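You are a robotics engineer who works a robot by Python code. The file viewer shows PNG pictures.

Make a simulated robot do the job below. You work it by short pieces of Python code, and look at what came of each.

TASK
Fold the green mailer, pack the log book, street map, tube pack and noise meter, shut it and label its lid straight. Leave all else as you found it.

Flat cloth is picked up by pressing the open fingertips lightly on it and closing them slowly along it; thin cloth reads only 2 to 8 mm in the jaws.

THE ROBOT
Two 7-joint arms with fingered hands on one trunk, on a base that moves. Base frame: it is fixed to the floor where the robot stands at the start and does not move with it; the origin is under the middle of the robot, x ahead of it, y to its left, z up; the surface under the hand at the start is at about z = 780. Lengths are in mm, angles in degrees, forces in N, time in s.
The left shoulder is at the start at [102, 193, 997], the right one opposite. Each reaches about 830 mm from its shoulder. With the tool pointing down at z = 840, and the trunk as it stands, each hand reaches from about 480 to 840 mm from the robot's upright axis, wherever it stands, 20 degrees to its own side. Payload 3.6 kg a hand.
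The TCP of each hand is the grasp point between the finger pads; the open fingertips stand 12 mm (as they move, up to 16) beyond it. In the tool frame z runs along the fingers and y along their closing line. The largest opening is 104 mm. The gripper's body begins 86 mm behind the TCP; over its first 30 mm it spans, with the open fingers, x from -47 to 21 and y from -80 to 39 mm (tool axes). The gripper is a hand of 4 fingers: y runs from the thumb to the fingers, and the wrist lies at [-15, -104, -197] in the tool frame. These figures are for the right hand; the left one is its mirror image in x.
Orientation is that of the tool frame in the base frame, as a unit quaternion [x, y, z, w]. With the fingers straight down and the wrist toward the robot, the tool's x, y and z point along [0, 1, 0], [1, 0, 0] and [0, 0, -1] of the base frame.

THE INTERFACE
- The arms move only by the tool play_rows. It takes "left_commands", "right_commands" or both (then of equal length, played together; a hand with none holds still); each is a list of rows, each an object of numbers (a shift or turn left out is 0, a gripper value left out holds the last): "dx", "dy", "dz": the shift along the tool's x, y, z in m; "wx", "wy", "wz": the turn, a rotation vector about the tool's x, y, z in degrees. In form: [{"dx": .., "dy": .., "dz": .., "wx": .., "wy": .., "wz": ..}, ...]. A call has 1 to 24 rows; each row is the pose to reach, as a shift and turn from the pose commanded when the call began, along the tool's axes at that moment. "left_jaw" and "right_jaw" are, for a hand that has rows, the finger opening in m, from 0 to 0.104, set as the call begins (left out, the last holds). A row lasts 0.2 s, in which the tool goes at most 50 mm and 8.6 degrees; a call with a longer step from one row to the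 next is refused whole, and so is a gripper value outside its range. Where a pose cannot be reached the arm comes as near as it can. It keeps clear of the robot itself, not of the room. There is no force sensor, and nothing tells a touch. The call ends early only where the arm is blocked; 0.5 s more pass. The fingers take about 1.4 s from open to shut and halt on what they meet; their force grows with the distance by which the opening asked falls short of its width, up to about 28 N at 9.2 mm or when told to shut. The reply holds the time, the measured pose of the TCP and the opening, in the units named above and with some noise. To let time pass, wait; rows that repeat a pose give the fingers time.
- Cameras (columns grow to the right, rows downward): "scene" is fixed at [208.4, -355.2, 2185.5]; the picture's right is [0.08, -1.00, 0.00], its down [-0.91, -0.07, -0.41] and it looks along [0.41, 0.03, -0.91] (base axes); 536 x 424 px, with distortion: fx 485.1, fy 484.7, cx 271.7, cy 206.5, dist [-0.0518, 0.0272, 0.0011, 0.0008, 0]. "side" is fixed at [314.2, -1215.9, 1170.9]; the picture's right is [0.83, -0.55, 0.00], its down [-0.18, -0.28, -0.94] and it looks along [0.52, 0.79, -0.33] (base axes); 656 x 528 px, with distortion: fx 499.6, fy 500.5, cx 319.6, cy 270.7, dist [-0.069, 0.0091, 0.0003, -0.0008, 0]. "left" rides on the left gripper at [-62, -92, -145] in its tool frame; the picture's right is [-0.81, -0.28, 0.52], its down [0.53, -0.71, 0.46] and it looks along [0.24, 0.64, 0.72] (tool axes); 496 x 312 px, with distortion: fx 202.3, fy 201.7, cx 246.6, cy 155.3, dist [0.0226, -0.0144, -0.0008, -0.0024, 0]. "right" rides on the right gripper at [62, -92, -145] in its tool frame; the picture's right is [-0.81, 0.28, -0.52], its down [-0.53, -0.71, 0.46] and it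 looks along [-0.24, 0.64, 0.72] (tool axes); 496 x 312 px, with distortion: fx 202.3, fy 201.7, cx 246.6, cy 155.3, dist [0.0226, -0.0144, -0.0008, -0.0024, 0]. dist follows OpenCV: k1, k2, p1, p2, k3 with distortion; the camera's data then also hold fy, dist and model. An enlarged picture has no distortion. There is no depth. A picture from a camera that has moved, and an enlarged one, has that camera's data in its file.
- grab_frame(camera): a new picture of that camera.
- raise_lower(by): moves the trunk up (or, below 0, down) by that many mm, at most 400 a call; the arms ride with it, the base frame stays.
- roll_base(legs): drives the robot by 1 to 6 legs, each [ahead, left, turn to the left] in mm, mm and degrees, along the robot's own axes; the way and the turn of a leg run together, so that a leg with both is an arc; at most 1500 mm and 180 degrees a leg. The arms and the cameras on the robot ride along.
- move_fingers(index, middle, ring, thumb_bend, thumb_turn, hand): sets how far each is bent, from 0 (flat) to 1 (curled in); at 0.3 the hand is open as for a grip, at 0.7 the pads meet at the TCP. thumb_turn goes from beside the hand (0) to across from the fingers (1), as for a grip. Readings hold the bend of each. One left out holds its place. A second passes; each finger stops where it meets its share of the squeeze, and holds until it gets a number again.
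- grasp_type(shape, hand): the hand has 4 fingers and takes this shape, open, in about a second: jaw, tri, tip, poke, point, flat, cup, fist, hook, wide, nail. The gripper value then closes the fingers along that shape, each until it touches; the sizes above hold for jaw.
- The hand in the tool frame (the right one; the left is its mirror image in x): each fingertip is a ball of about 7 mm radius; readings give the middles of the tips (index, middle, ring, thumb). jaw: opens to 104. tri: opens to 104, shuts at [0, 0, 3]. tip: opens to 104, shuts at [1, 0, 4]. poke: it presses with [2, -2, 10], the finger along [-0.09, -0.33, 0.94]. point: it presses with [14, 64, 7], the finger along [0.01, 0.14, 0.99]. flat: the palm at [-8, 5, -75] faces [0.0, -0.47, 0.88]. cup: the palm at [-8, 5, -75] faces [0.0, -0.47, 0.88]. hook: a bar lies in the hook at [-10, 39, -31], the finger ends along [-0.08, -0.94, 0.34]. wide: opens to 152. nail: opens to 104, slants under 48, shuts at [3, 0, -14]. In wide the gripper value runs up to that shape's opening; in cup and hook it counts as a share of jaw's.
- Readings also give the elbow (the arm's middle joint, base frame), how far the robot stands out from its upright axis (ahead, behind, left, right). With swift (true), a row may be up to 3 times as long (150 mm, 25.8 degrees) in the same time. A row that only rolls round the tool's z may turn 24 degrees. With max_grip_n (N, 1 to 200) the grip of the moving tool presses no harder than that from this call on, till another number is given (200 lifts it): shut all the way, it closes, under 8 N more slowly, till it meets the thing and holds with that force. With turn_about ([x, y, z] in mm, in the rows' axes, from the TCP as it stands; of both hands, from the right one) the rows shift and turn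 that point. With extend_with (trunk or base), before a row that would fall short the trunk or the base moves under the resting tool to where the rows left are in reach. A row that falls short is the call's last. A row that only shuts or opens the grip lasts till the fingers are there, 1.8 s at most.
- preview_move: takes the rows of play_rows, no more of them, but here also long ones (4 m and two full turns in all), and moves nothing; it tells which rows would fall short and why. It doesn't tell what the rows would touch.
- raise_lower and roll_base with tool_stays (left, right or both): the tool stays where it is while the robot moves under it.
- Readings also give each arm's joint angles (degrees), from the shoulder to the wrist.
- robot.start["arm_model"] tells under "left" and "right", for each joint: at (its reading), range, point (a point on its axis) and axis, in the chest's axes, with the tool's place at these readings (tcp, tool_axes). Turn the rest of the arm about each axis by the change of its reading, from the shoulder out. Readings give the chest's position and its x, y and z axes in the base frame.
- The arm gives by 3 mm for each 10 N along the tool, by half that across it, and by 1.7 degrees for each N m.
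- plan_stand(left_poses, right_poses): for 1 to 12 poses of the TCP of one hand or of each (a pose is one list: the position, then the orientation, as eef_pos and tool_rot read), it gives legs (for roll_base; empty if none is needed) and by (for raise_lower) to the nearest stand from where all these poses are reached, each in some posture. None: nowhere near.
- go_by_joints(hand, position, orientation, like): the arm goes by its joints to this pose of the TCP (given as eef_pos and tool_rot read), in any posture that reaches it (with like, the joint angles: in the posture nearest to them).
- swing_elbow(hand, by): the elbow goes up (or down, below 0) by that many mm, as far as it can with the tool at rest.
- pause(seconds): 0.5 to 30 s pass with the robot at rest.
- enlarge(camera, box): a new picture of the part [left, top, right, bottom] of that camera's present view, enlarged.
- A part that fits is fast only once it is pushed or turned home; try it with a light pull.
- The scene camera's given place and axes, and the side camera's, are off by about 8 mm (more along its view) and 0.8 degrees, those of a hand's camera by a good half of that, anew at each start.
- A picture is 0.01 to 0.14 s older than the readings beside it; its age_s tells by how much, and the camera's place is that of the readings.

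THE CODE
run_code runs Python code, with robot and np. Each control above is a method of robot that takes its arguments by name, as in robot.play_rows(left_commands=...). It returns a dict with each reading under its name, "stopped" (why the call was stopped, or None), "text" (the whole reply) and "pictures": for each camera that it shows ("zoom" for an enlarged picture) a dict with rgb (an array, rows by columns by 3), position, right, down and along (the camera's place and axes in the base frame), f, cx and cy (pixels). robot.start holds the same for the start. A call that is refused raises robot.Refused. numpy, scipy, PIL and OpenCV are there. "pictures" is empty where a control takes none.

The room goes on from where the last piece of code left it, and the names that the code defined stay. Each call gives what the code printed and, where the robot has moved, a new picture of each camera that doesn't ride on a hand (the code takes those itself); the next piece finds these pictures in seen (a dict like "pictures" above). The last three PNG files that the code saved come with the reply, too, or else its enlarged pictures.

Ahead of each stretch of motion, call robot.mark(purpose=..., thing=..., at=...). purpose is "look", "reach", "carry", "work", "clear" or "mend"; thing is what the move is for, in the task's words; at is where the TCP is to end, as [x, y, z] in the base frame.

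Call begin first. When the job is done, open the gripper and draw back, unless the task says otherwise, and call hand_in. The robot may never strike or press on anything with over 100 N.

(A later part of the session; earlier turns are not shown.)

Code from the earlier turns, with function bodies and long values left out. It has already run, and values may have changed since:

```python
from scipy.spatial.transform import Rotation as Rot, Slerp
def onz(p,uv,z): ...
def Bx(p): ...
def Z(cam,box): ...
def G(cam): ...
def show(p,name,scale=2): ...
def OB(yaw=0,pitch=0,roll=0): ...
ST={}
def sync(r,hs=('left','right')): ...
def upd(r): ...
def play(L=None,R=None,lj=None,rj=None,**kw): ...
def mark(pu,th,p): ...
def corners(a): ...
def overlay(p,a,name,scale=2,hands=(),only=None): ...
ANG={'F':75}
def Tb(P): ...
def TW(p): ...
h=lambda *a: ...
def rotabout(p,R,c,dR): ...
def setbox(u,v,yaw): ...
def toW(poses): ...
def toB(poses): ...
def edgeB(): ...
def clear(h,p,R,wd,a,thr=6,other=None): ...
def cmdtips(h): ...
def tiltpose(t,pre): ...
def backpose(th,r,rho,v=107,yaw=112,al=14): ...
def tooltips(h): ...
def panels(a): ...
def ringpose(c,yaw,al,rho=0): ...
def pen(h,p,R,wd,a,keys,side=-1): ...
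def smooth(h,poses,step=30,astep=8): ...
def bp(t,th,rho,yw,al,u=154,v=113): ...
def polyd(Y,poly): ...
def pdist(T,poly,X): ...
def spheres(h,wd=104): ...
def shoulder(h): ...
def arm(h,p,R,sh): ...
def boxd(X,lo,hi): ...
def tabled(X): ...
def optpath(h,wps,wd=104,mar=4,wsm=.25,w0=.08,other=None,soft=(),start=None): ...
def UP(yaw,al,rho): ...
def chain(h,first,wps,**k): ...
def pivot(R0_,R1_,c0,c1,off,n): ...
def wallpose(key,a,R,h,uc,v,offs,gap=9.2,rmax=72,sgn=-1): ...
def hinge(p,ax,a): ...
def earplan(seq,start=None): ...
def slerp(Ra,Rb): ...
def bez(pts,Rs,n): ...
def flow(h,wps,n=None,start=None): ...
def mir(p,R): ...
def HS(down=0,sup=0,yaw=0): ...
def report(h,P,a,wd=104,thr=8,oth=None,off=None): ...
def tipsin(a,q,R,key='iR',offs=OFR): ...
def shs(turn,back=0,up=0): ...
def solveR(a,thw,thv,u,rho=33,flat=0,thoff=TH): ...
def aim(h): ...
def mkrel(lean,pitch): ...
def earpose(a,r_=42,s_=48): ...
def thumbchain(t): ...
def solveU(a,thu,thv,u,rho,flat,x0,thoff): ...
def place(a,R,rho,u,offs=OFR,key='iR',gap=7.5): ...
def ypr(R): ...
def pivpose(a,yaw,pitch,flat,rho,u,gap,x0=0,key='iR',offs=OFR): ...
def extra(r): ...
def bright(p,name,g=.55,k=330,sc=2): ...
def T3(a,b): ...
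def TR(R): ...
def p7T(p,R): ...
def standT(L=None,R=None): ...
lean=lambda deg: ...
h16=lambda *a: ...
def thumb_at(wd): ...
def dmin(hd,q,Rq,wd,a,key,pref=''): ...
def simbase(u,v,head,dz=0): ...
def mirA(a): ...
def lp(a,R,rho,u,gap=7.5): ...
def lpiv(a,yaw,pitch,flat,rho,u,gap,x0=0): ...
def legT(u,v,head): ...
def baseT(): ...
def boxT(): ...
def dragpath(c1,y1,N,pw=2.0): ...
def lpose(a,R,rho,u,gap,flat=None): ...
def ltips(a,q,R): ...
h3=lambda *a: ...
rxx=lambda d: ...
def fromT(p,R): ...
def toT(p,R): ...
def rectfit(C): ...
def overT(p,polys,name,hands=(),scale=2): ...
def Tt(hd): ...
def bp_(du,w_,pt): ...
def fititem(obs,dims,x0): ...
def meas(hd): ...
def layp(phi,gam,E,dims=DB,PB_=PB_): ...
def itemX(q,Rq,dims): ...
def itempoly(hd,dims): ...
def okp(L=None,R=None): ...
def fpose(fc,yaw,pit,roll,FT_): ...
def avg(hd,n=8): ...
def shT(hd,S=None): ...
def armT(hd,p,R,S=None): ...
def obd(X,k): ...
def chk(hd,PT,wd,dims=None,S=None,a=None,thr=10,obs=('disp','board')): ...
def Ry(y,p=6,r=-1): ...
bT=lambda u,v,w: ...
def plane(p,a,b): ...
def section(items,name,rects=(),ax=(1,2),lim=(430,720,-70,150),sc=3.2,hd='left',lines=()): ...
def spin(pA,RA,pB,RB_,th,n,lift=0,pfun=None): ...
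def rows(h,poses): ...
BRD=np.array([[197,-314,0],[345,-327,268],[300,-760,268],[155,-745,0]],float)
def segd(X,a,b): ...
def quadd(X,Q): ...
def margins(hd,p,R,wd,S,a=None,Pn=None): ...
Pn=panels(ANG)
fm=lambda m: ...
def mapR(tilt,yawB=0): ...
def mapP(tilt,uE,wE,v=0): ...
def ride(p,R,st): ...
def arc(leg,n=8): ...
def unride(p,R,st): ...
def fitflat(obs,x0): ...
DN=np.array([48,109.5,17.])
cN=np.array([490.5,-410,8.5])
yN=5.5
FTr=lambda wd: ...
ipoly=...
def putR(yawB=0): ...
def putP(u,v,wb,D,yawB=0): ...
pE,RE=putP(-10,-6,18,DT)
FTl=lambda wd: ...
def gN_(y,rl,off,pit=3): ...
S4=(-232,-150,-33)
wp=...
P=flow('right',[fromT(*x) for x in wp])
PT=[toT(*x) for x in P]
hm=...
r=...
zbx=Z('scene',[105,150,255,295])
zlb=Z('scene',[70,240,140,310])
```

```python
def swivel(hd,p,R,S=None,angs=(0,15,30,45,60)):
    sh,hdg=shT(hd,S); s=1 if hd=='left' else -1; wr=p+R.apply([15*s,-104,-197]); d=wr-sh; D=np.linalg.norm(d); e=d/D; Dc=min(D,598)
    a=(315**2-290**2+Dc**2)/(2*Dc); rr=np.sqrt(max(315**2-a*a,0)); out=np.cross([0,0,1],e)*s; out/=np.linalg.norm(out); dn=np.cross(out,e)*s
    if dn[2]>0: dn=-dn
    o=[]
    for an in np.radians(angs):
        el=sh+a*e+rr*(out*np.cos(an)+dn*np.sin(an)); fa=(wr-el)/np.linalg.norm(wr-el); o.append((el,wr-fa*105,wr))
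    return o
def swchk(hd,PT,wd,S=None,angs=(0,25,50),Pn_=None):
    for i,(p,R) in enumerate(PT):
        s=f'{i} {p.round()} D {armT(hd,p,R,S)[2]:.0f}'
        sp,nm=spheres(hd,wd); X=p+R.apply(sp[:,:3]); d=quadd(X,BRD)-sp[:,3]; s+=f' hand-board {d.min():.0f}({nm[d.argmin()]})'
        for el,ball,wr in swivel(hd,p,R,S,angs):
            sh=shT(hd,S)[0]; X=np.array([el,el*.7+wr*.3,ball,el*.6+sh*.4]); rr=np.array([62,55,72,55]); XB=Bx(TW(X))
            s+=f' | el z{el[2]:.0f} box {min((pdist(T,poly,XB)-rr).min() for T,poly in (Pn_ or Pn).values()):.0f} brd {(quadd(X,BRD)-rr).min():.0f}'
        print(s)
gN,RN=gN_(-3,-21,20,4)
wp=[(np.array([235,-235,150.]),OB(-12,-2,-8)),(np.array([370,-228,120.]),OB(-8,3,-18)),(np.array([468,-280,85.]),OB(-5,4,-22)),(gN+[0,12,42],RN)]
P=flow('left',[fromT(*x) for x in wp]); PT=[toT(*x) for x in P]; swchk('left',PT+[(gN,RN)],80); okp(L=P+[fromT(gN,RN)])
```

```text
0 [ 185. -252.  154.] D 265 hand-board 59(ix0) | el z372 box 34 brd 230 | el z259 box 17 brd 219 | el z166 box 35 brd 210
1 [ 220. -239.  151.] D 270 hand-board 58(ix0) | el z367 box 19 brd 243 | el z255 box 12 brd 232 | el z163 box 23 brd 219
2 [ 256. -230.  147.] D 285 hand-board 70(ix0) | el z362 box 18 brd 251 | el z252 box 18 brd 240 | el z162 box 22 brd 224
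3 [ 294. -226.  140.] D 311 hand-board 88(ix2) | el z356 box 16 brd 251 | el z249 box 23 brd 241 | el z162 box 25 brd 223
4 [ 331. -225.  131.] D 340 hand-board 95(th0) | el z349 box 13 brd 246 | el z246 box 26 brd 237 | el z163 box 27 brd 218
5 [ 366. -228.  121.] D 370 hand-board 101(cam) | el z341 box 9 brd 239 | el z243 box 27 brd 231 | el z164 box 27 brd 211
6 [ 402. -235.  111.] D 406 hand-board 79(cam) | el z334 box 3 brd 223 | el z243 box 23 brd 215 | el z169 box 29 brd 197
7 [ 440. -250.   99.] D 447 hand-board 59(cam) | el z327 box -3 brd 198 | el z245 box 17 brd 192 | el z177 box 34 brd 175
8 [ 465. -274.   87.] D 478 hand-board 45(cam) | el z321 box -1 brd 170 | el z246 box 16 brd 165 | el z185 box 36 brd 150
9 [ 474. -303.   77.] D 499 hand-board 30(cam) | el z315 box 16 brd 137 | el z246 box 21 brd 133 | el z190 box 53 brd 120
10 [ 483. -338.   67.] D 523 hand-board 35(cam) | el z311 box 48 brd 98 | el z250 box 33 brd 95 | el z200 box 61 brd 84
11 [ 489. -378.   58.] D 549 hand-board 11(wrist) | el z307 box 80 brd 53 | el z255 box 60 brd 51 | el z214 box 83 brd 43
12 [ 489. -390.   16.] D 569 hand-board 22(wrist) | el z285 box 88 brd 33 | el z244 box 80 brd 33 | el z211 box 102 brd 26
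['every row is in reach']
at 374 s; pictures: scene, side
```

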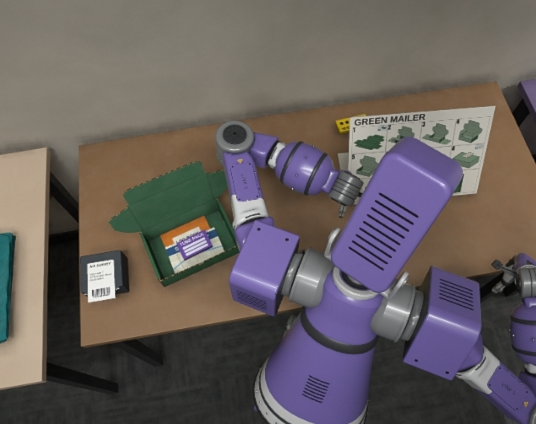

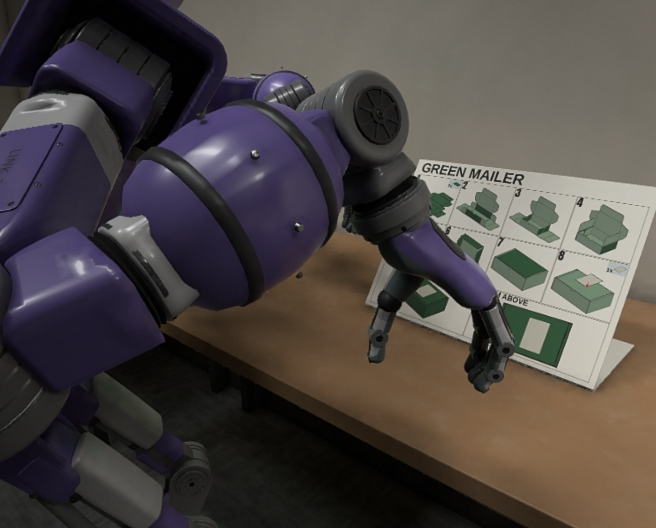

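```python
wp=[(np.array([235,-255,165.]),OB(-8,-2,0)),(np.array([370,-258,165.]),OB(0,0,-2)),(np.array([475,-290,120.]),OB(0,0,-7)),(np.array([489,-325,55.]),OB(-2,3,-17)),(gN+[-1,32,16],RN)]
P=flow('left',[fromT(*x) for x in wp]); PT=[toT(*x) for x in P]; swchk('left',PT+[(gN,RN)],80); okp(L=P+[fromT(gN,RN)])
```

```text
0 [ 188. -261.  161.] D 280 hand-board 54(ix0) | el z377 box 52 brd 215 | el z265 box 27 brd 204 | el z174 box 55 brd 195
1 [ 225. -256.  165.] D 295 hand-board 46(ix0) | el z377 box 43 brd 211 | el z267 box 22 brd 199 | el z177 box 52 brd 188
2 [ 263. -253.  165.] D 318 hand-board 50(ix1) | el z377 box 37 brd 203 | el z269 box 15 brd 190 | el z181 box 53 brd 177
3 [ 302. -253.  165.] D 347 hand-board 54(ix2) | el z376 box 35 brd 191 | el z272 box 12 brd 178 | el z188 box 55 brd 163
4 [ 340. -255.  165.] D 378 hand-board 53(palm) | el z376 box 35 brd 177 | el z277 box 13 brd 164 | el z196 box 50 brd 148
5 [ 376. -259.  165.] D 409 hand-board 51(palm) | el z375 box 38 brd 163 | el z282 box 16 brd 149 | el z206 box 45 brd 133
6 [ 417. -266.  156.] D 445 hand-board 23(cam) | el z371 box 39 brd 148 | el z285 box 22 brd 134 | el z215 box 42 brd 118
7 [ 455. -276.  139.] D 483 hand-board 8(cam) | el z361 box 45 brd 127 | el z285 box 34 brd 116 | el z223 box 44 brd 101
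8 [ 475. -291.  119.] D 508 hand-board 19(cam) | el z350 box 54 brd 107 | el z282 box 42 brd 99 | el z226 box 51 brd 85
9 [ 483. -307.   87.] D 517 hand-board 31(cam) | el z329 box 51 brd 100 | el z265 box 36 brd 95 | el z213 box 55 brd 84
10 [ 489. -327.   53.] D 532 hand-board 40(wrist) | el z308 box 57 brd 91 | el z250 box 36 brd 88 | el z203 box 64 brd 78
11 [ 488. -358.   32.] D 547 hand-board 32(wrist) | el z293 box 63 brd 69 | el z242 box 49 brd 68 | el z200 box 78 brd 59
12 [ 489. -390.   16.] D 569 hand-board 22(wrist) | el z285 box 88 brd 33 | el z244 box 80 brd 33 | el z211 box 102 brd 26
['every row is in reach']
at 374 s; pictures: scene, side
```

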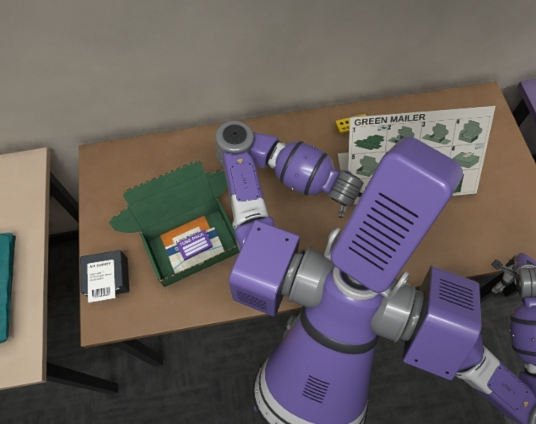

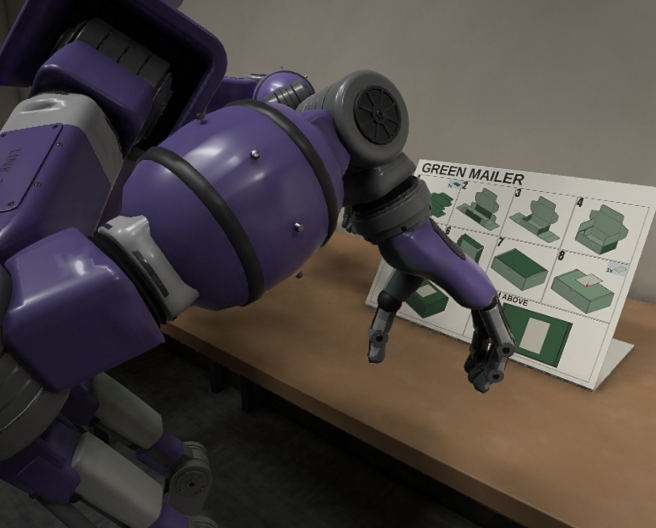

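```python
wp=[(np.array([235,-262,165.]),OB(-8,-2,0)),(np.array([370,-255,168.]),OB(0,0,-2)),(np.array([478,-275,122.]),OB(0,0,-9)),(np.array([489,-322,55.]),OB(-2,3,-17)),(gN+[-1,32,16],RN)]
P=flow('left',[fromT(*x) for x in wp],n=13); PT=[toT(*x) for x in P]; swchk('left',PT,80)
if okp(L=P):
    mark('reach','noise meter',fromT(gN,RN)[0]); r=play(L=P,lj=78); extra(r); Tt('left'); print(PT[-1][0])
    pl=G('left'); overT(pl,ipoly(cN,yN,DN),'c.png',hands=('left',))
    pz2=Z('scene',[270,85,390,200]); overT(pz2,ipoly(cN,yN,DN),'e.png',hands=('left',))
```

```text
0 [ 186. -265.  160.] D 282 hand-board 51(ix0) | el z377 box 56 brd 213 | el z265 box 28 brd 201 | el z174 box 57 brd 193
1 [ 222. -263.  164.] D 298 hand-board 40(ix0) | el z377 box 47 brd 207 | el z267 box 25 brd 195 | el z177 box 56 brd 185
2 [ 257. -260.  166.] D 319 hand-board 42(ix1) | el z377 box 41 brd 199 | el z269 box 20 brd 186 | el z182 box 57 brd 174
3 [ 294. -258.  167.] D 344 hand-board 48(ix2) | el z377 box 38 brd 190 | el z273 box 15 brd 177 | el z188 box 56 brd 163
4 [ 330. -255.  168.] D 370 hand-board 52(palm) | el z377 box 37 brd 181 | el z277 box 13 brd 167 | el z195 box 51 brd 151
5 [ 365. -255.  168.] D 398 hand-board 54(palm) | el z377 box 38 brd 170 | el z281 box 14 brd 156 | el z203 box 46 brd 139
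6 [ 402. -256.  164.] D 427 hand-board 39(cam) | el z375 box 36 brd 162 | el z285 box 14 brd 148 | el z211 box 41 brd 130
7 [ 443. -259.  150.] D 463 hand-board 19(cam) | el z367 box 35 brd 150 | el z285 box 19 brd 137 | el z219 box 39 brd 120
8 [ 472. -268.  132.] D 492 hand-board 22(cam) | el z356 box 37 brd 135 | el z283 box 29 brd 125 | el z223 box 40 brd 110
9 [ 480. -284.  110.] D 504 hand-board 23(cam) | el z343 box 39 brd 121 | el z274 box 33 brd 115 | el z218 box 45 brd 101
10 [ 485. -304.   78.] D 517 hand-board 35(cam) | el z323 box 43 brd 107 | el z259 box 32 brd 104 | el z207 box 54 brd 92
11 [ 490. -327.   51.] D 533 hand-board 42(wrist) | el z306 box 56 brd 91 | el z248 box 36 brd 89 | el z202 box 64 brd 79
12 [ 488. -358.   32.] D 547 hand-board 32(wrist) | el z293 box 63 brd 69 | el z242 box 49 brd 68 | el z200 box 78 brd 59
['every row is in reach']
left TCP table [ 488.9 -361.4   32.6] tips [[534.7, -371.5, 34.7], [536.0, -355.4, 28.3], [537.7, -338.7, 26.0], [442.7, -360.0, 26.4]] w 78.5 elbow [228. -44. 299.] q [ 99.  32. -92.  61.  40. -39.  91.]
[ 487.6 -358.1   31.9]
at 377 s; pictures: scene, side, c.png, e.png
```

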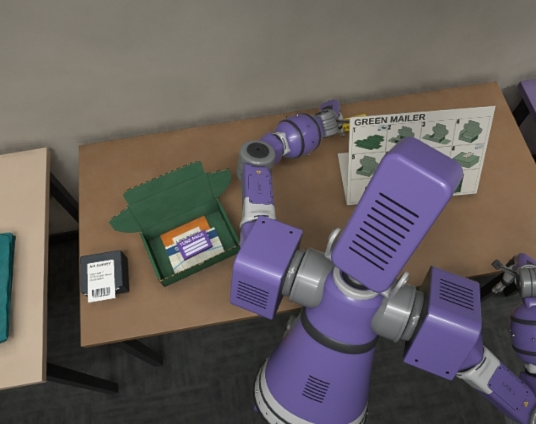

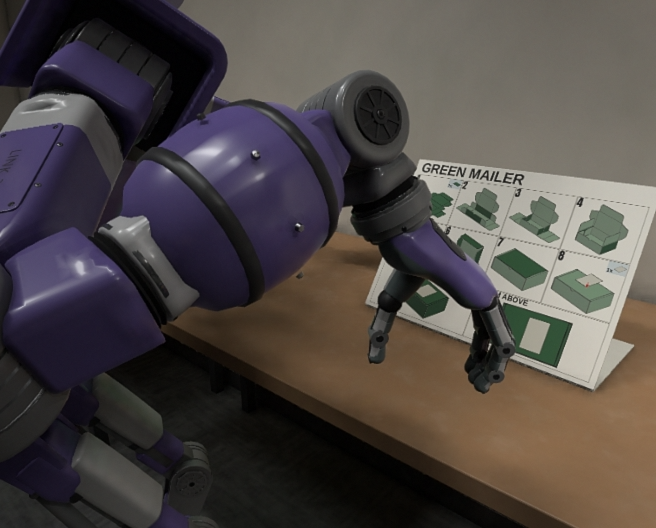

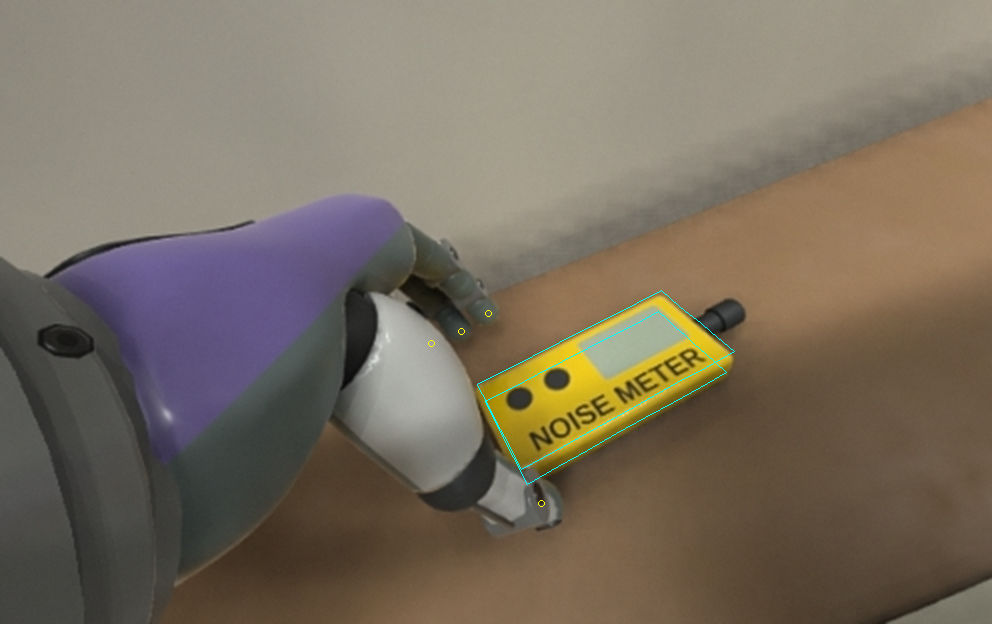

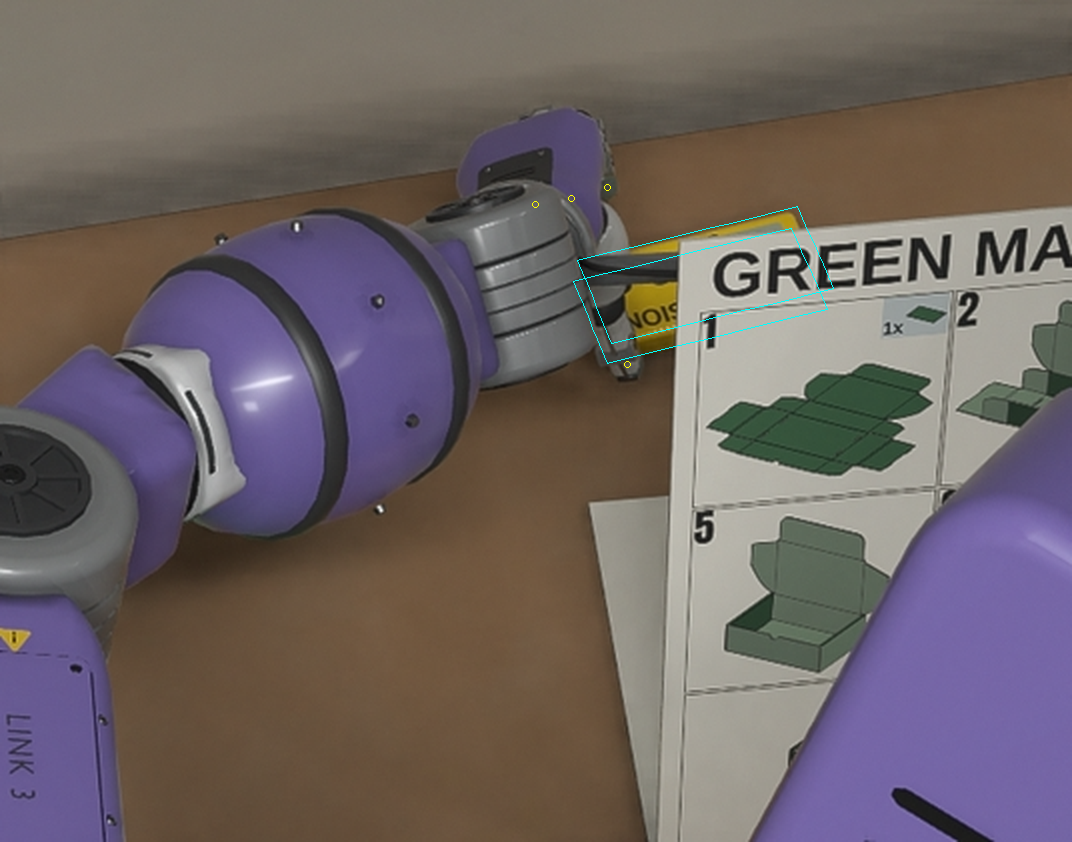

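```python
gN,RN=gN_(0,-19,15,3.5); print(gN,(gN+RN.apply(FTl(48))).round(1)); g=gN+[-1,3,-0.3]
PT=[(g+[0,14,7],RN),(g,RN)]; swchk('left',PT,78); P=[fromT(*x) for x in PT]
if okp(L=P):
    r=play(L=P); extra(r); Tt('left')
    if not r['stopped']:
        r=play(L=P[-1:],lj=30,max_grip_n=18); extra(r); Tt('left'); print(ST['left_fingertips'])
    pz=Z('left',[190,110,400,280]); overT(pz,ipoly(cN,yN,DN),'c.png',hands=('left',))
    pz2=Z('scene',[270,85,390,200]); overT(pz2,ipoly(cN,yN,DN),'e.png',hands=('left',))
```

```text
[ 489.1 -395.1   15.3] [[ 520.4 -401.7   15.5]
 [ 521.1 -385.9    9.4]
 [ 521.2 -369.4    8. ]
 [ 457.7 -396.2   10.6]]
0 [ 488. -378.   22.] D 561 hand-board 14(wrist) | el z290 box 84 brd 36 | el z246 box 73 brd 35 | el z210 box 97 brd 28
1 [ 488. -392.   15.] D 571 hand-board 13(wrist) | el z287 box 98 brd 20 | el z247 box 90 brd 20 | el z215 box 110 brd 14
['every row is in reach']
left TCP table [ 490.3 -392.    16.3] tips [[536.6, -399.7, 17.6], [537.1, -383.3, 11.8], [537.9, -366.5, 10.1], [444.1, -392.6, 10.6]] w 78.5 elbow [215. -92. 291.] q [ 98.  22. -92.  48.  42. -40.  90.]
left TCP table [ 490.4 -393.2   15.8] tips [[519.7, -400.4, 16.1], [520.8, -384.3, 10.1], [524.6, -368.6, 9.4], [456.9, -393.4, 11.2]] w 50.4 elbow [210. -94. 290.] q [ 98.  22. -92.  48.  41. -40.  90.]
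[[-6.1, 29.3, 3.8], [11.1, 29.9, 4.2], [26.2, 33.6, 0.0], [0.4, -33.7, 2.4]]
at 380 s; pictures: scene, side, c.png, e.png
```

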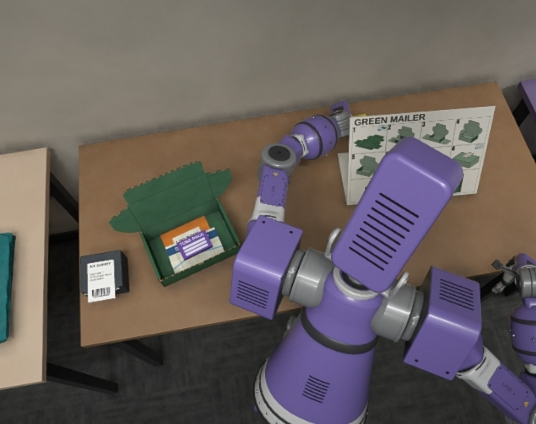

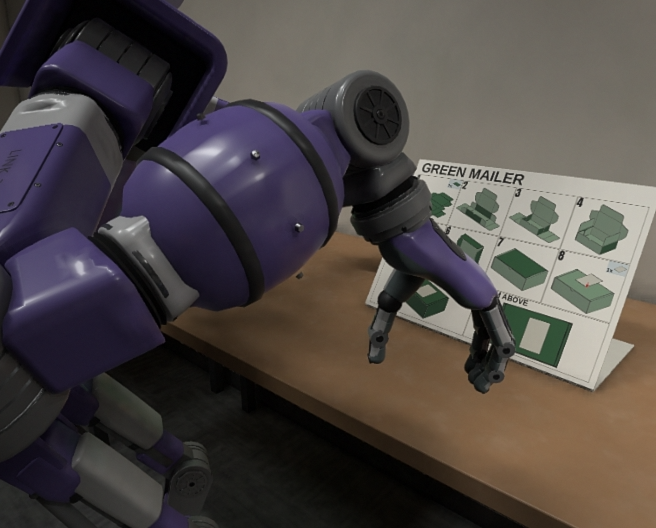

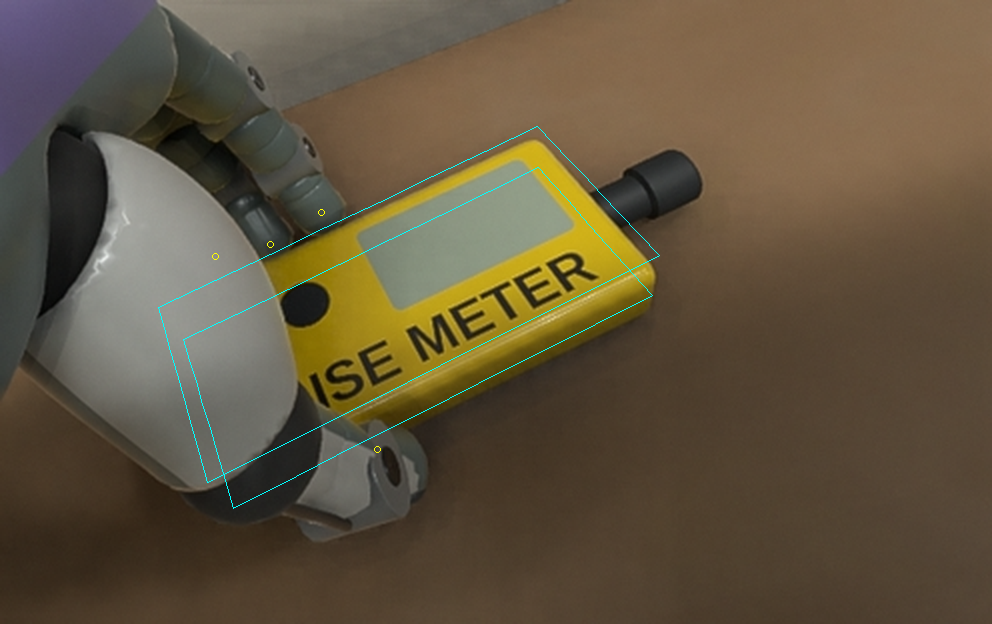

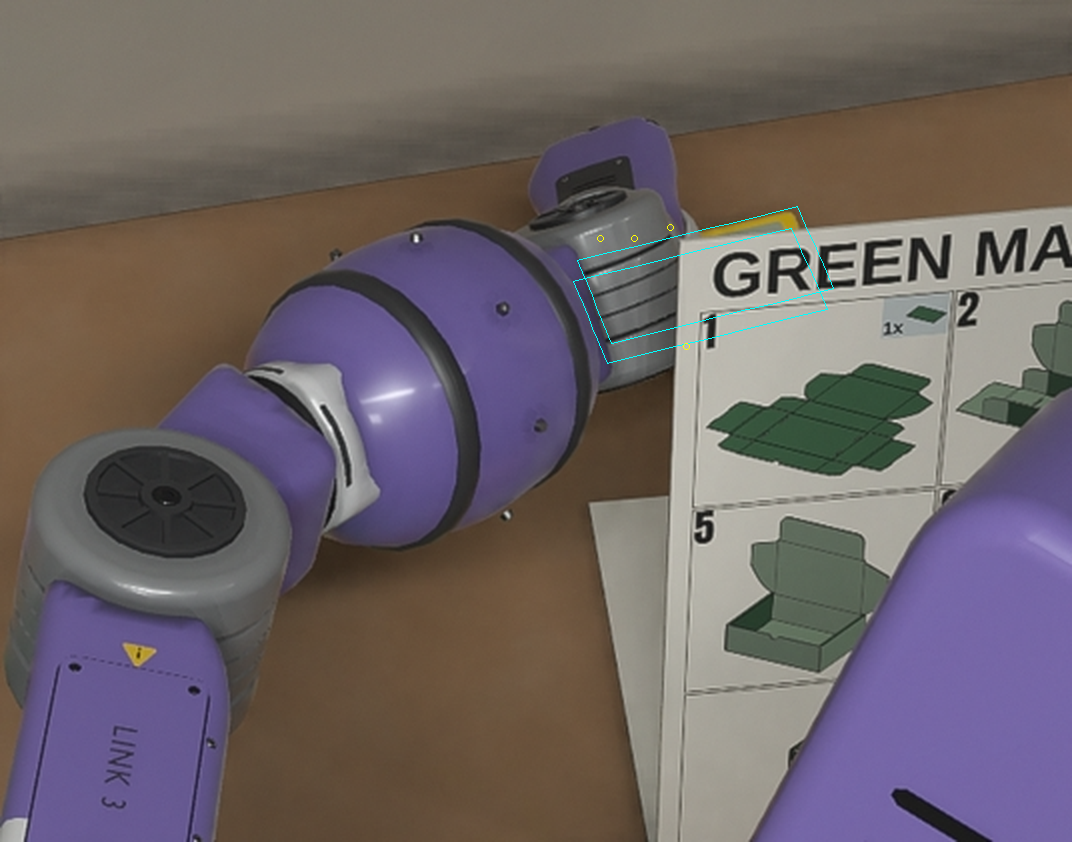

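```python
pt,Rt=meas('left'); cN2=np.array([489.3,-409,9.5]); relc=Rt.inv().apply(cN2-pt); relR=Rt.inv()*Rot.from_euler('z',5,degrees=True); DN=np.array([50,110,19.])
P=[fromT(g+d,RN) for d in ([0,2,5],[0,14,14],[0,40,26])]
mark('carry','noise meter',P[-1][0]); r=play(L=P); extra(r); Tt('left'); print(ST['left_fingertips'])
pz=Z('left',[190,110,400,280]); overT(pz,itempoly('left',DN),'c.png',hands=('left',))
```

```text
left TCP table [ 489.6 -353.2   41. ] tips [[516.8, -360.9, 41.4], [515.6, -344.0, 36.4], [515.1, -327.0, 33.7], [457.1, -354.3, 36.0]] w 41.3 elbow [229. -39. 304.] q [ 99.  32. -91.  63.  40. -45.  92.]
[[-6.7, 27.2, 3.6], [10.9, 25.6, 2.7], [27.9, 24.8, -0.3], [-0.2, -32.7, 3.3]]
at 381 s; pictures: scene, side, c.png
```

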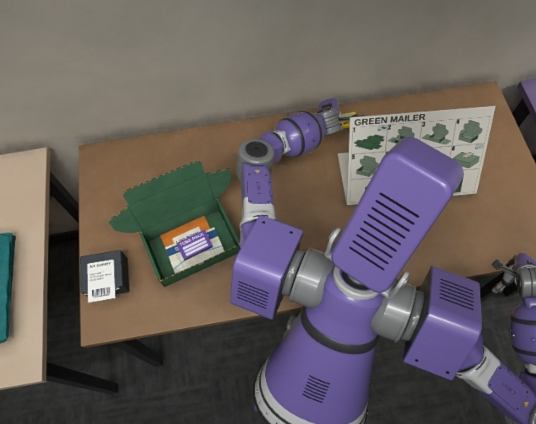

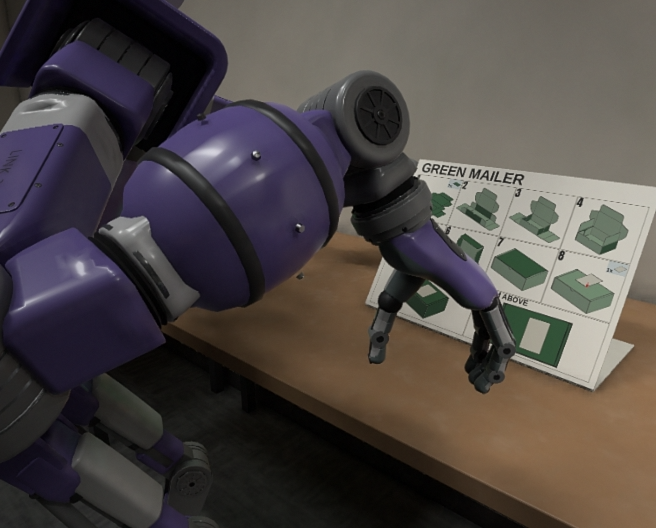

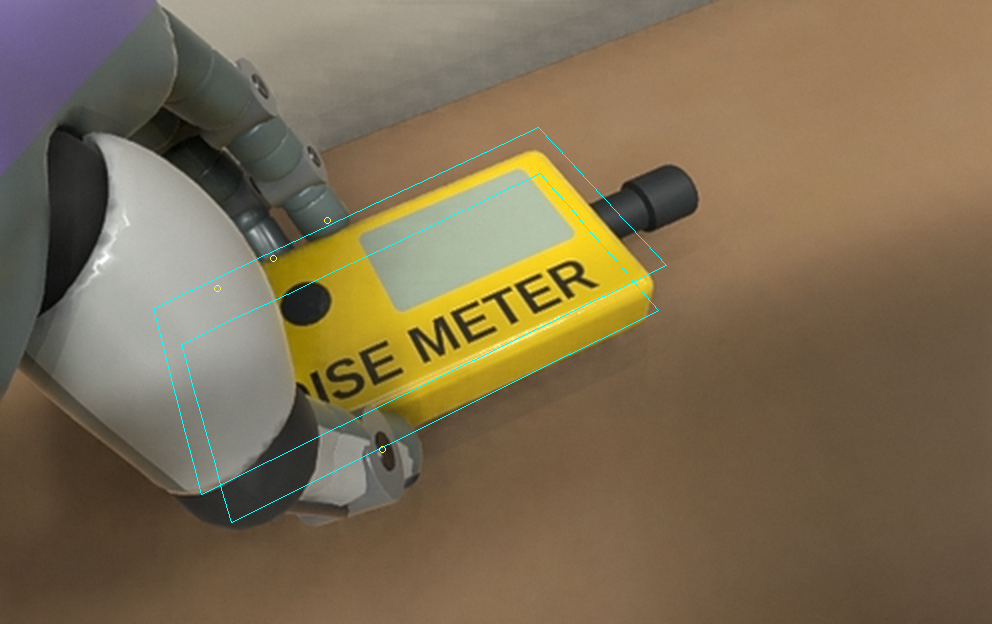

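```python
pt,Rt=meas('left')
cM,RM=fititem([(pz,h(541,147),(1,-1,1)),(pz,h(659,281),(-1,-1,1)),(pz,h(651,314),(-1,-1,-1)),(pz,h(306,303),(0.2,0.41,1))],DN,[*(pt+Rt.apply(relc)),0,0,5])
print(cM-(pt+Rt.apply(relc)),RM.as_euler('xyz',degrees=True))
relR=Rt.inv()*Rot.from_euler('xyz',[2,0,4],degrees=True)
def meterX(p,R):
    g_=np.array([[sx*25,sy,sz*9.5] for sx in(-1,1) for sy in np.linspace(-55,55,5) for sz in(-1,1)]+[[sx*7,-84,sz*7] for sx in(-1,1) for sz in(-1,1)]); return p+R.apply(relc+relR.apply(g_))
S5=tuple(bT(-472,0,0)[:2])+(boxT()[1],); print(S5,legT(*S5))
wp=[(np.array([488,-305,72.]),OB(0,2,-14)),(np.array([478,-258,135.]),OB(6,0,-8)),(np.array([400,-228,178.]),OB(26,0,-3)),(np.array([290,-222,178.]),OB(32,0,0)),(np.array([195,-232,168.]),OB(30,0,0))]
P=flow('left',[fromT(*x) for x in wp]); PT=[toT(*x) for x in P]; swchk('left',PT,48); print([round(quadd(meterX(*x),BRD).min()) for x in PT]); okp(L=P)
for st in arc(legT(*S5),8):
    S=simbase(*st); pL=ride(*PT[-1],st); XB=Bx(TW(meterX(*pL))); print(np.round(st),'R',hm('right',*ride(*meas('right'),st),76),'L',hm('left',*pL,48),'meter',round(min(pdist(T,poly,XB).min() for T,poly in Pn.values()))); swchk('left',[pL],48,S=S)
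```

```text
res [ 0.4 -0.8 -0.  -1.4 -0.7  1.7  0.4  0.5]
[ 5.1 -1.9 -8.2] [3.8 1.5 3.9]
(np.float64(-306.5609580996349), np.float64(51.43074196388481), np.float64(15.817850212793417)) [-104.24584267048427, 189.65518544240066, 47.87917177740845]
0 [ 489. -319.   61.] D 527 hand-board 36(wrist) | el z313 box 55 brd 91 | el z253 box 35 brd 89 | el z205 box 62 brd 78
1 [ 486. -292.   86.] D 512 hand-board 34(cam) | el z330 box 42 brd 110 | el z263 box 31 brd 106 | el z210 box 51 brd 93
2 [ 481. -270.  119.] D 498 hand-board 28(cam) | el z349 box 38 brd 126 | el z278 box 33 brd 118 | el z220 box 43 brd 104
3 [ 474. -251.  143.] D 487 hand-board 36(cam) | el z363 box 40 brd 138 | el z288 box 27 brd 127 | el z227 box 39 brd 110
4 [ 450. -239.  163.] D 467 hand-board 37(cam) | el z374 box 45 brd 146 | el z293 box 24 brd 131 | el z227 box 39 brd 113
5 [ 417. -231.  176.] D 444 hand-board 39(cam) | el z382 box 50 brd 150 | el z295 box 26 brd 133 | el z225 box 42 brd 115
6 [ 384. -225.  178.] D 422 hand-board 41(cam) | el z383 box 52 brd 153 | el z292 box 27 brd 136 | el z218 box 45 brd 119
7 [ 347. -222.  178.] D 396 hand-board 56(cam) | el z383 box 52 brd 160 | el z287 box 27 brd 144 | el z208 box 50 brd 129
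8 [ 307. -221.  178.] D 371 hand-board 77(th0) | el z383 box 56 brd 166 | el z283 box 34 brd 152 | el z201 box 58 brd 139
9 [ 269. -223.  177.] D 347 hand-board 85(th0) | el z383 box 63 brd 174 | el z278 box 37 brd 161 | el z194 box 66 brd 150
10 [ 232. -227.  174.] D 323 hand-board 100(th0) | el z380 box 72 brd 184 | el z273 box 39 brd 171 | el z186 box 76 brd 164
11 [ 195. -232.  168.] D 304 hand-board 105(ix0) | el z377 box 88 brd 192 | el z267 box 45 brd 181 | el z178 box 82 brd 177
[200, 187, 172, 161, 139, 114, 95, 72, 47, 28, 13, 21]
['every row is in reach']
[-232. -145.  -32.] R (660, 306, 954) L (216, 105, 575) meter 232
0 [ 195. -232.  168.] D 304 hand-board 105(ix0) | el z377 box 88 brd 192 | el z267 box 45 brd 181 | el z178 box 82 brd 177
[-232. -118.  -26.] R (613, 262, 913) L (145, 163, 503) meter 167
0 [ 202. -160.  168.] D 304 hand-board 163(th0) | el z377 box 39 brd 233 | el z267 box 18 brd 222 | el z178 box 44 brd 213
[-235.  -91.  -20.] R (565, 223, 869) L (86, 195, 431) meter 115
0 [201. -88. 168.] D 304 hand-board 195(cam) | el z377 box 30 brd 286 | el z267 box 14 brd 275 | el z178 box 41 brd 262
[-240.  -65.  -14.] R (516, 189, 823) L (53, 241, 360) meter 64
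0 [193. -16. 168.] D 304 hand-board 241(cam) | el z377 box 36 brd 345 | el z267 box 24 brd 333 | el z178 box 41 brd 317
[-249.  -39.   -8.] R (468, 160, 776) L (50, 299, 291) meter 27
0 [177.  55. 168.] D 304 hand-board 299(cam) | el z377 box 48 brd 408 | el z267 box 41 brd 396 | el z178 box 38 brd 377
[-259.  -14.   -2.] R (420, 137, 727) L (56, 364, 228) meter 18
0 [154. 124. 168.] D 304 hand-board 364(cam) | el z377 box 82 brd 472 | el z267 box 72 brd 459 | el z178 box 37 brd 438
[-273.    9.    4.] R (372, 119, 676) L (69, 431, 169) meter 23
0 [124. 190. 168.] D 304 hand-board 431(cam) | el z377 box 113 brd 537 | el z267 box 111 brd 523 | el z178 box 51 brd 499
[-289.   31.   10.] R (315, 109, 625) L (75, 498, 120) meter 37
0 [ 88. 252. 168.] D 304 hand-board 498(cam) | el z377 box 134 brd 601 | el z267 box 132 brd 586 | el z178 box 94 brd 560
[-306.   51.   16.] R (257, 116, 573) L (75, 566, 86) meter 42
0 [ 45. 310. 168.] D 304 hand-board 566(cam) | el z377 box 171 brd 663 | el z267 box 167 brd 647 | el z178 box 145 brd 620
at 381 s; pictures: scene, side
```

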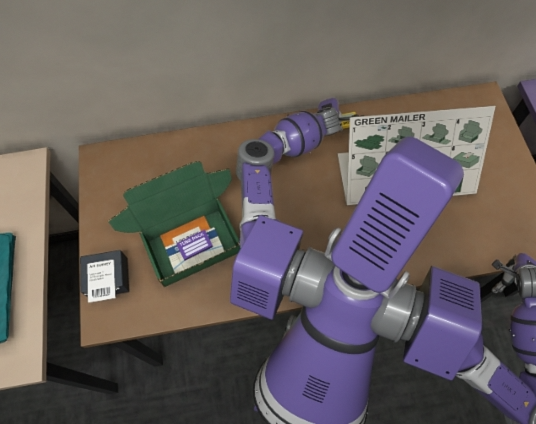

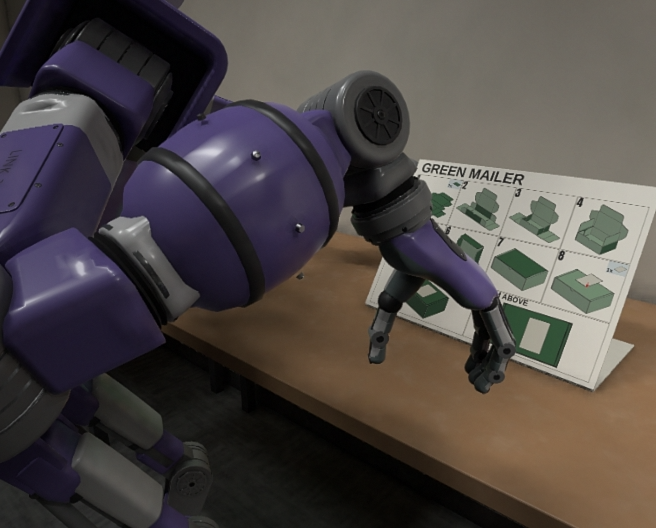

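```python
wp=[(np.array([488,-305,72.]),OB(0,2,-14)),(np.array([478,-258,135.]),OB(6,0,-8)),(np.array([400,-226,178.]),OB(26,0,-3)),(np.array([275,-208,178.]),OB(34,0,0)),(np.array([165,-232,165.]),OB(24,0,0))]
P=flow('left',[fromT(*x) for x in wp]); PT=[toT(*x) for x in P]; swchk('left',PT[-6:],48); mb=[round(quadd(meterX(*x),BRD).min()) for x in PT]; print(mb)
mm=[]
for st in arc(legT(*S5),12):
    pL=ride(*PT[-1],st); XB=Bx(TW(meterX(*pL))); mm.append(round(min(pdist(T,poly,XB).min() for T,poly in Pn.values())))
print(mm)
if okp(L=P) and min(mb)>20 and min(mm)>25:
    mark('carry','noise meter',P[-1][0]); r=play(L=P); extra(r); Tt('left')
    el=Tb(ST['left_elbow']); de=[]
    for st in arc(legT(*S5),12):
        XB=Bx(TW(ride(el,Rot.identity(),st)[0][None])); de.append(round(min(pdist(T,poly,XB).min() for T,poly in Pn.values())-62))
    print('elbow',de)
    if not r['stopped'] and min(de)>15 and ST['left_grip_width']>36:
        mark('carry','noise meter',Bx(TW(ride(*PT[-1],S5)[0]))); r=upd(robot.roll_base(legs=[legT(*S5)])); sync(ST); extra(r); print(baseT()); Tt('left'); Tt('right')
    pl=G('left'); overT(pl,itempoly('left',DN),'c.png',hands=('left',)); overlay(pl,ANG,'d.png')
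```

```text
0 [ 350. -213.  178.] D 393 hand-board 56(cam) | el z383 box 47 brd 166 | el z286 box 21 brd 150 | el z207 box 47 brd 135
1 [ 311. -207.  178.] D 364 hand-board 80(cam) | el z383 box 48 brd 176 | el z281 box 22 brd 161 | el z199 box 53 brd 147
2 [ 274. -208.  178.] D 343 hand-board 96(th0) | el z383 box 55 brd 181 | el z278 box 32 brd 167 | el z193 box 61 brd 155
3 [ 238. -215.  176.] D 317 hand-board 106(th0) | el z382 box 62 brd 191 | el z273 box 34 brd 178 | el z185 box 69 brd 169
4 [ 202. -223.  171.] D 295 hand-board 110(ix0) | el z379 box 75 brd 199 | el z268 box 38 brd 188 | el z178 box 74 brd 182
5 [ 165. -232.  165.] D 278 hand-board 115(ix0) | el z375 box 97 brd 207 | el z262 box 48 brd 197 | el z171 box 77 brd 196
[200, 188, 173, 162, 141, 116, 98, 80, 60, 45, 26, 26, 45]
[242, 202, 164, 128, 100, 78, 60, 45, 40, 57, 64, 61, 44]
['every row is in reach']
left TCP table [ 164.5 -231.9  166.3] tips [[192.1, -226.9, 162.7], [183.6, -211.6, 162.3], [177.0, -196.4, 166.1], [134.8, -245.5, 163.0]] w 40.0 elbow [231. -48. 465.] q [ 135.   31. -114.  137.   77. -104.  160.]
elbow [167, 139, 121, 114, 116, 119, 124, 132, 151, 178, 213, 253, 296]
(array([-313.2,   54.7]), np.float64(16.0))
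left TCP table [ 21.5 293.9 165.1] tips [[35.1, 318.6, 160.8], [19.0, 321.7, 161.0], [3.7, 326.2, 165.4], [12.0, 261.3, 162.7]] w 40.0 elbow [-74. 467. 463.] q [ 135.   31. -114.  136.   77. -104.  159.]
right TCP table [ 113.3 -213.8  149.6] tips [[157.7, -210.8, 139.8], [156.8, -227.4, 138.6], [156.5, -244.8, 141.5], [67.5, -210.7, 153.6]] w 76.0 elbow [-185. -389.  251.] q [ -6.  56.  44. 140.  56. -91.  43.]
at 386 s; pictures: scene, side, c.png, d.png
```

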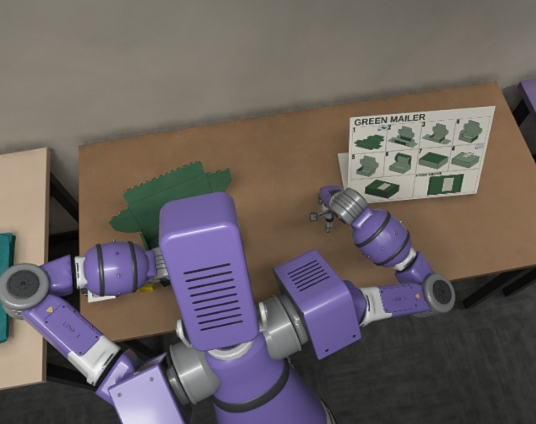

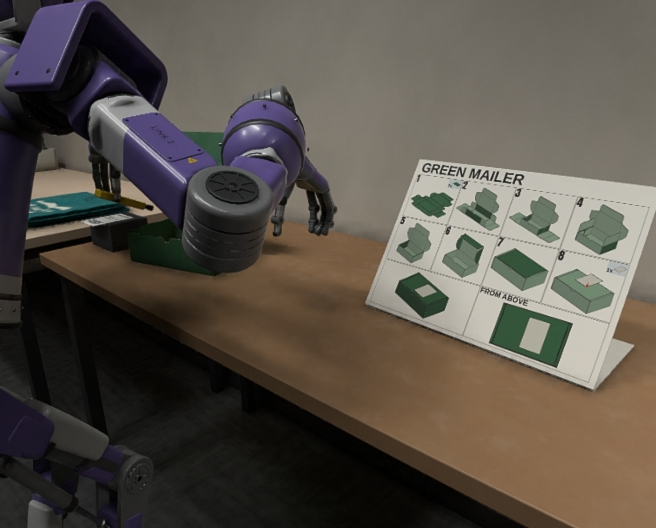

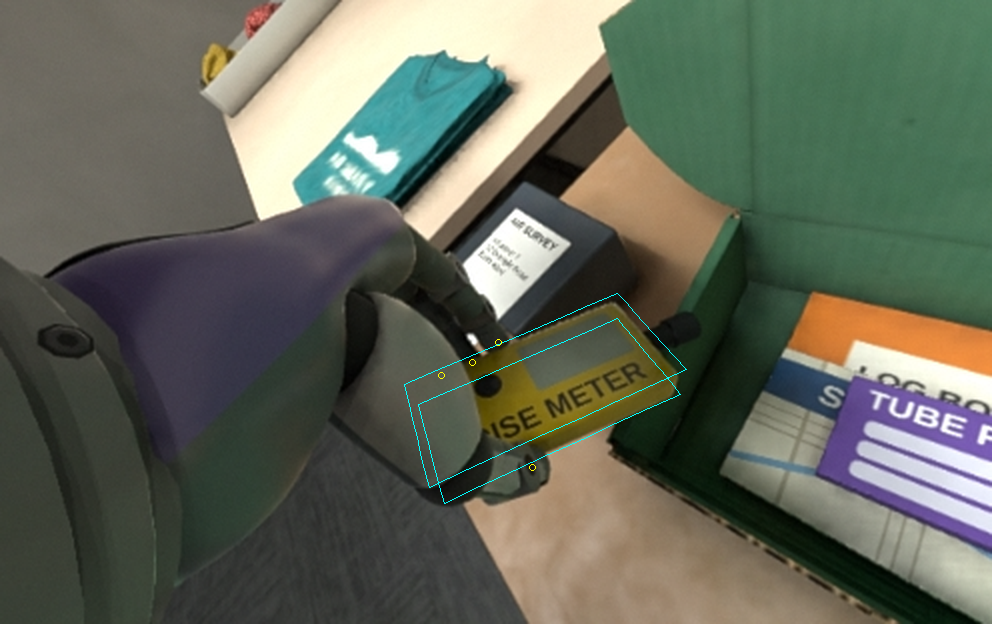

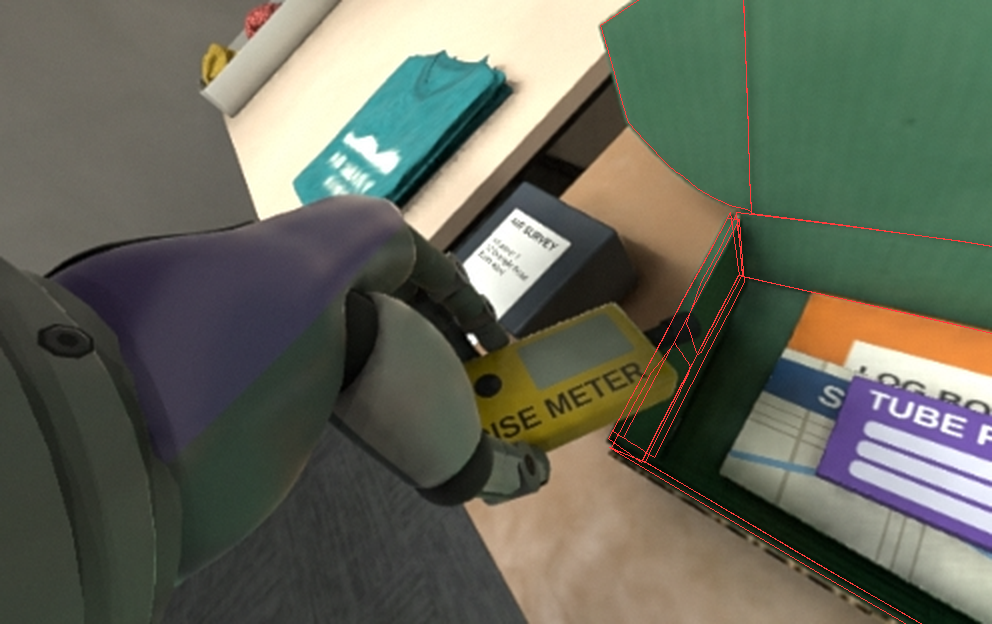

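```python
zs1=Z('side',[85,165,165,225]); overT(zs1,itempoly('left',DN),'a.png',hands=('left',),scale=1.6)
zl1=Z('left',[220,130,370,250]); bright(zl1,'b.png')
xT=fitflat([(zbx,h(518,535),(1,1,1)),(zbx,h(682,463),(1,-1,1)),(zbx,h(729,553),(-1,-1,1)),(zbx,h(560,626),(-1,1,1))],[140,170,16,57.5,94.6,32]); print(Bx(TW([xT[0],xT[1],0])))
print(Bx(onz(zbx,np.array([h(518,535),h(682,463),h(729,553),h(560,626)]),780+32)).round(1))
```

```text
[-404.8   18.2   78.3   -0.    -0.  1395. ] res [ 0.  0. -0. -0. -0. -0.  0. -0.]
[-575.6   -5.2    0. ]
[[ 21.2  39.8  32. ]
 [ 20.8 -52.6  32. ]
 [-36.6 -55.1  32. ]
 [-34.9  38.5  32. ]]
at 386 s; pictures: a.png, b.png
```

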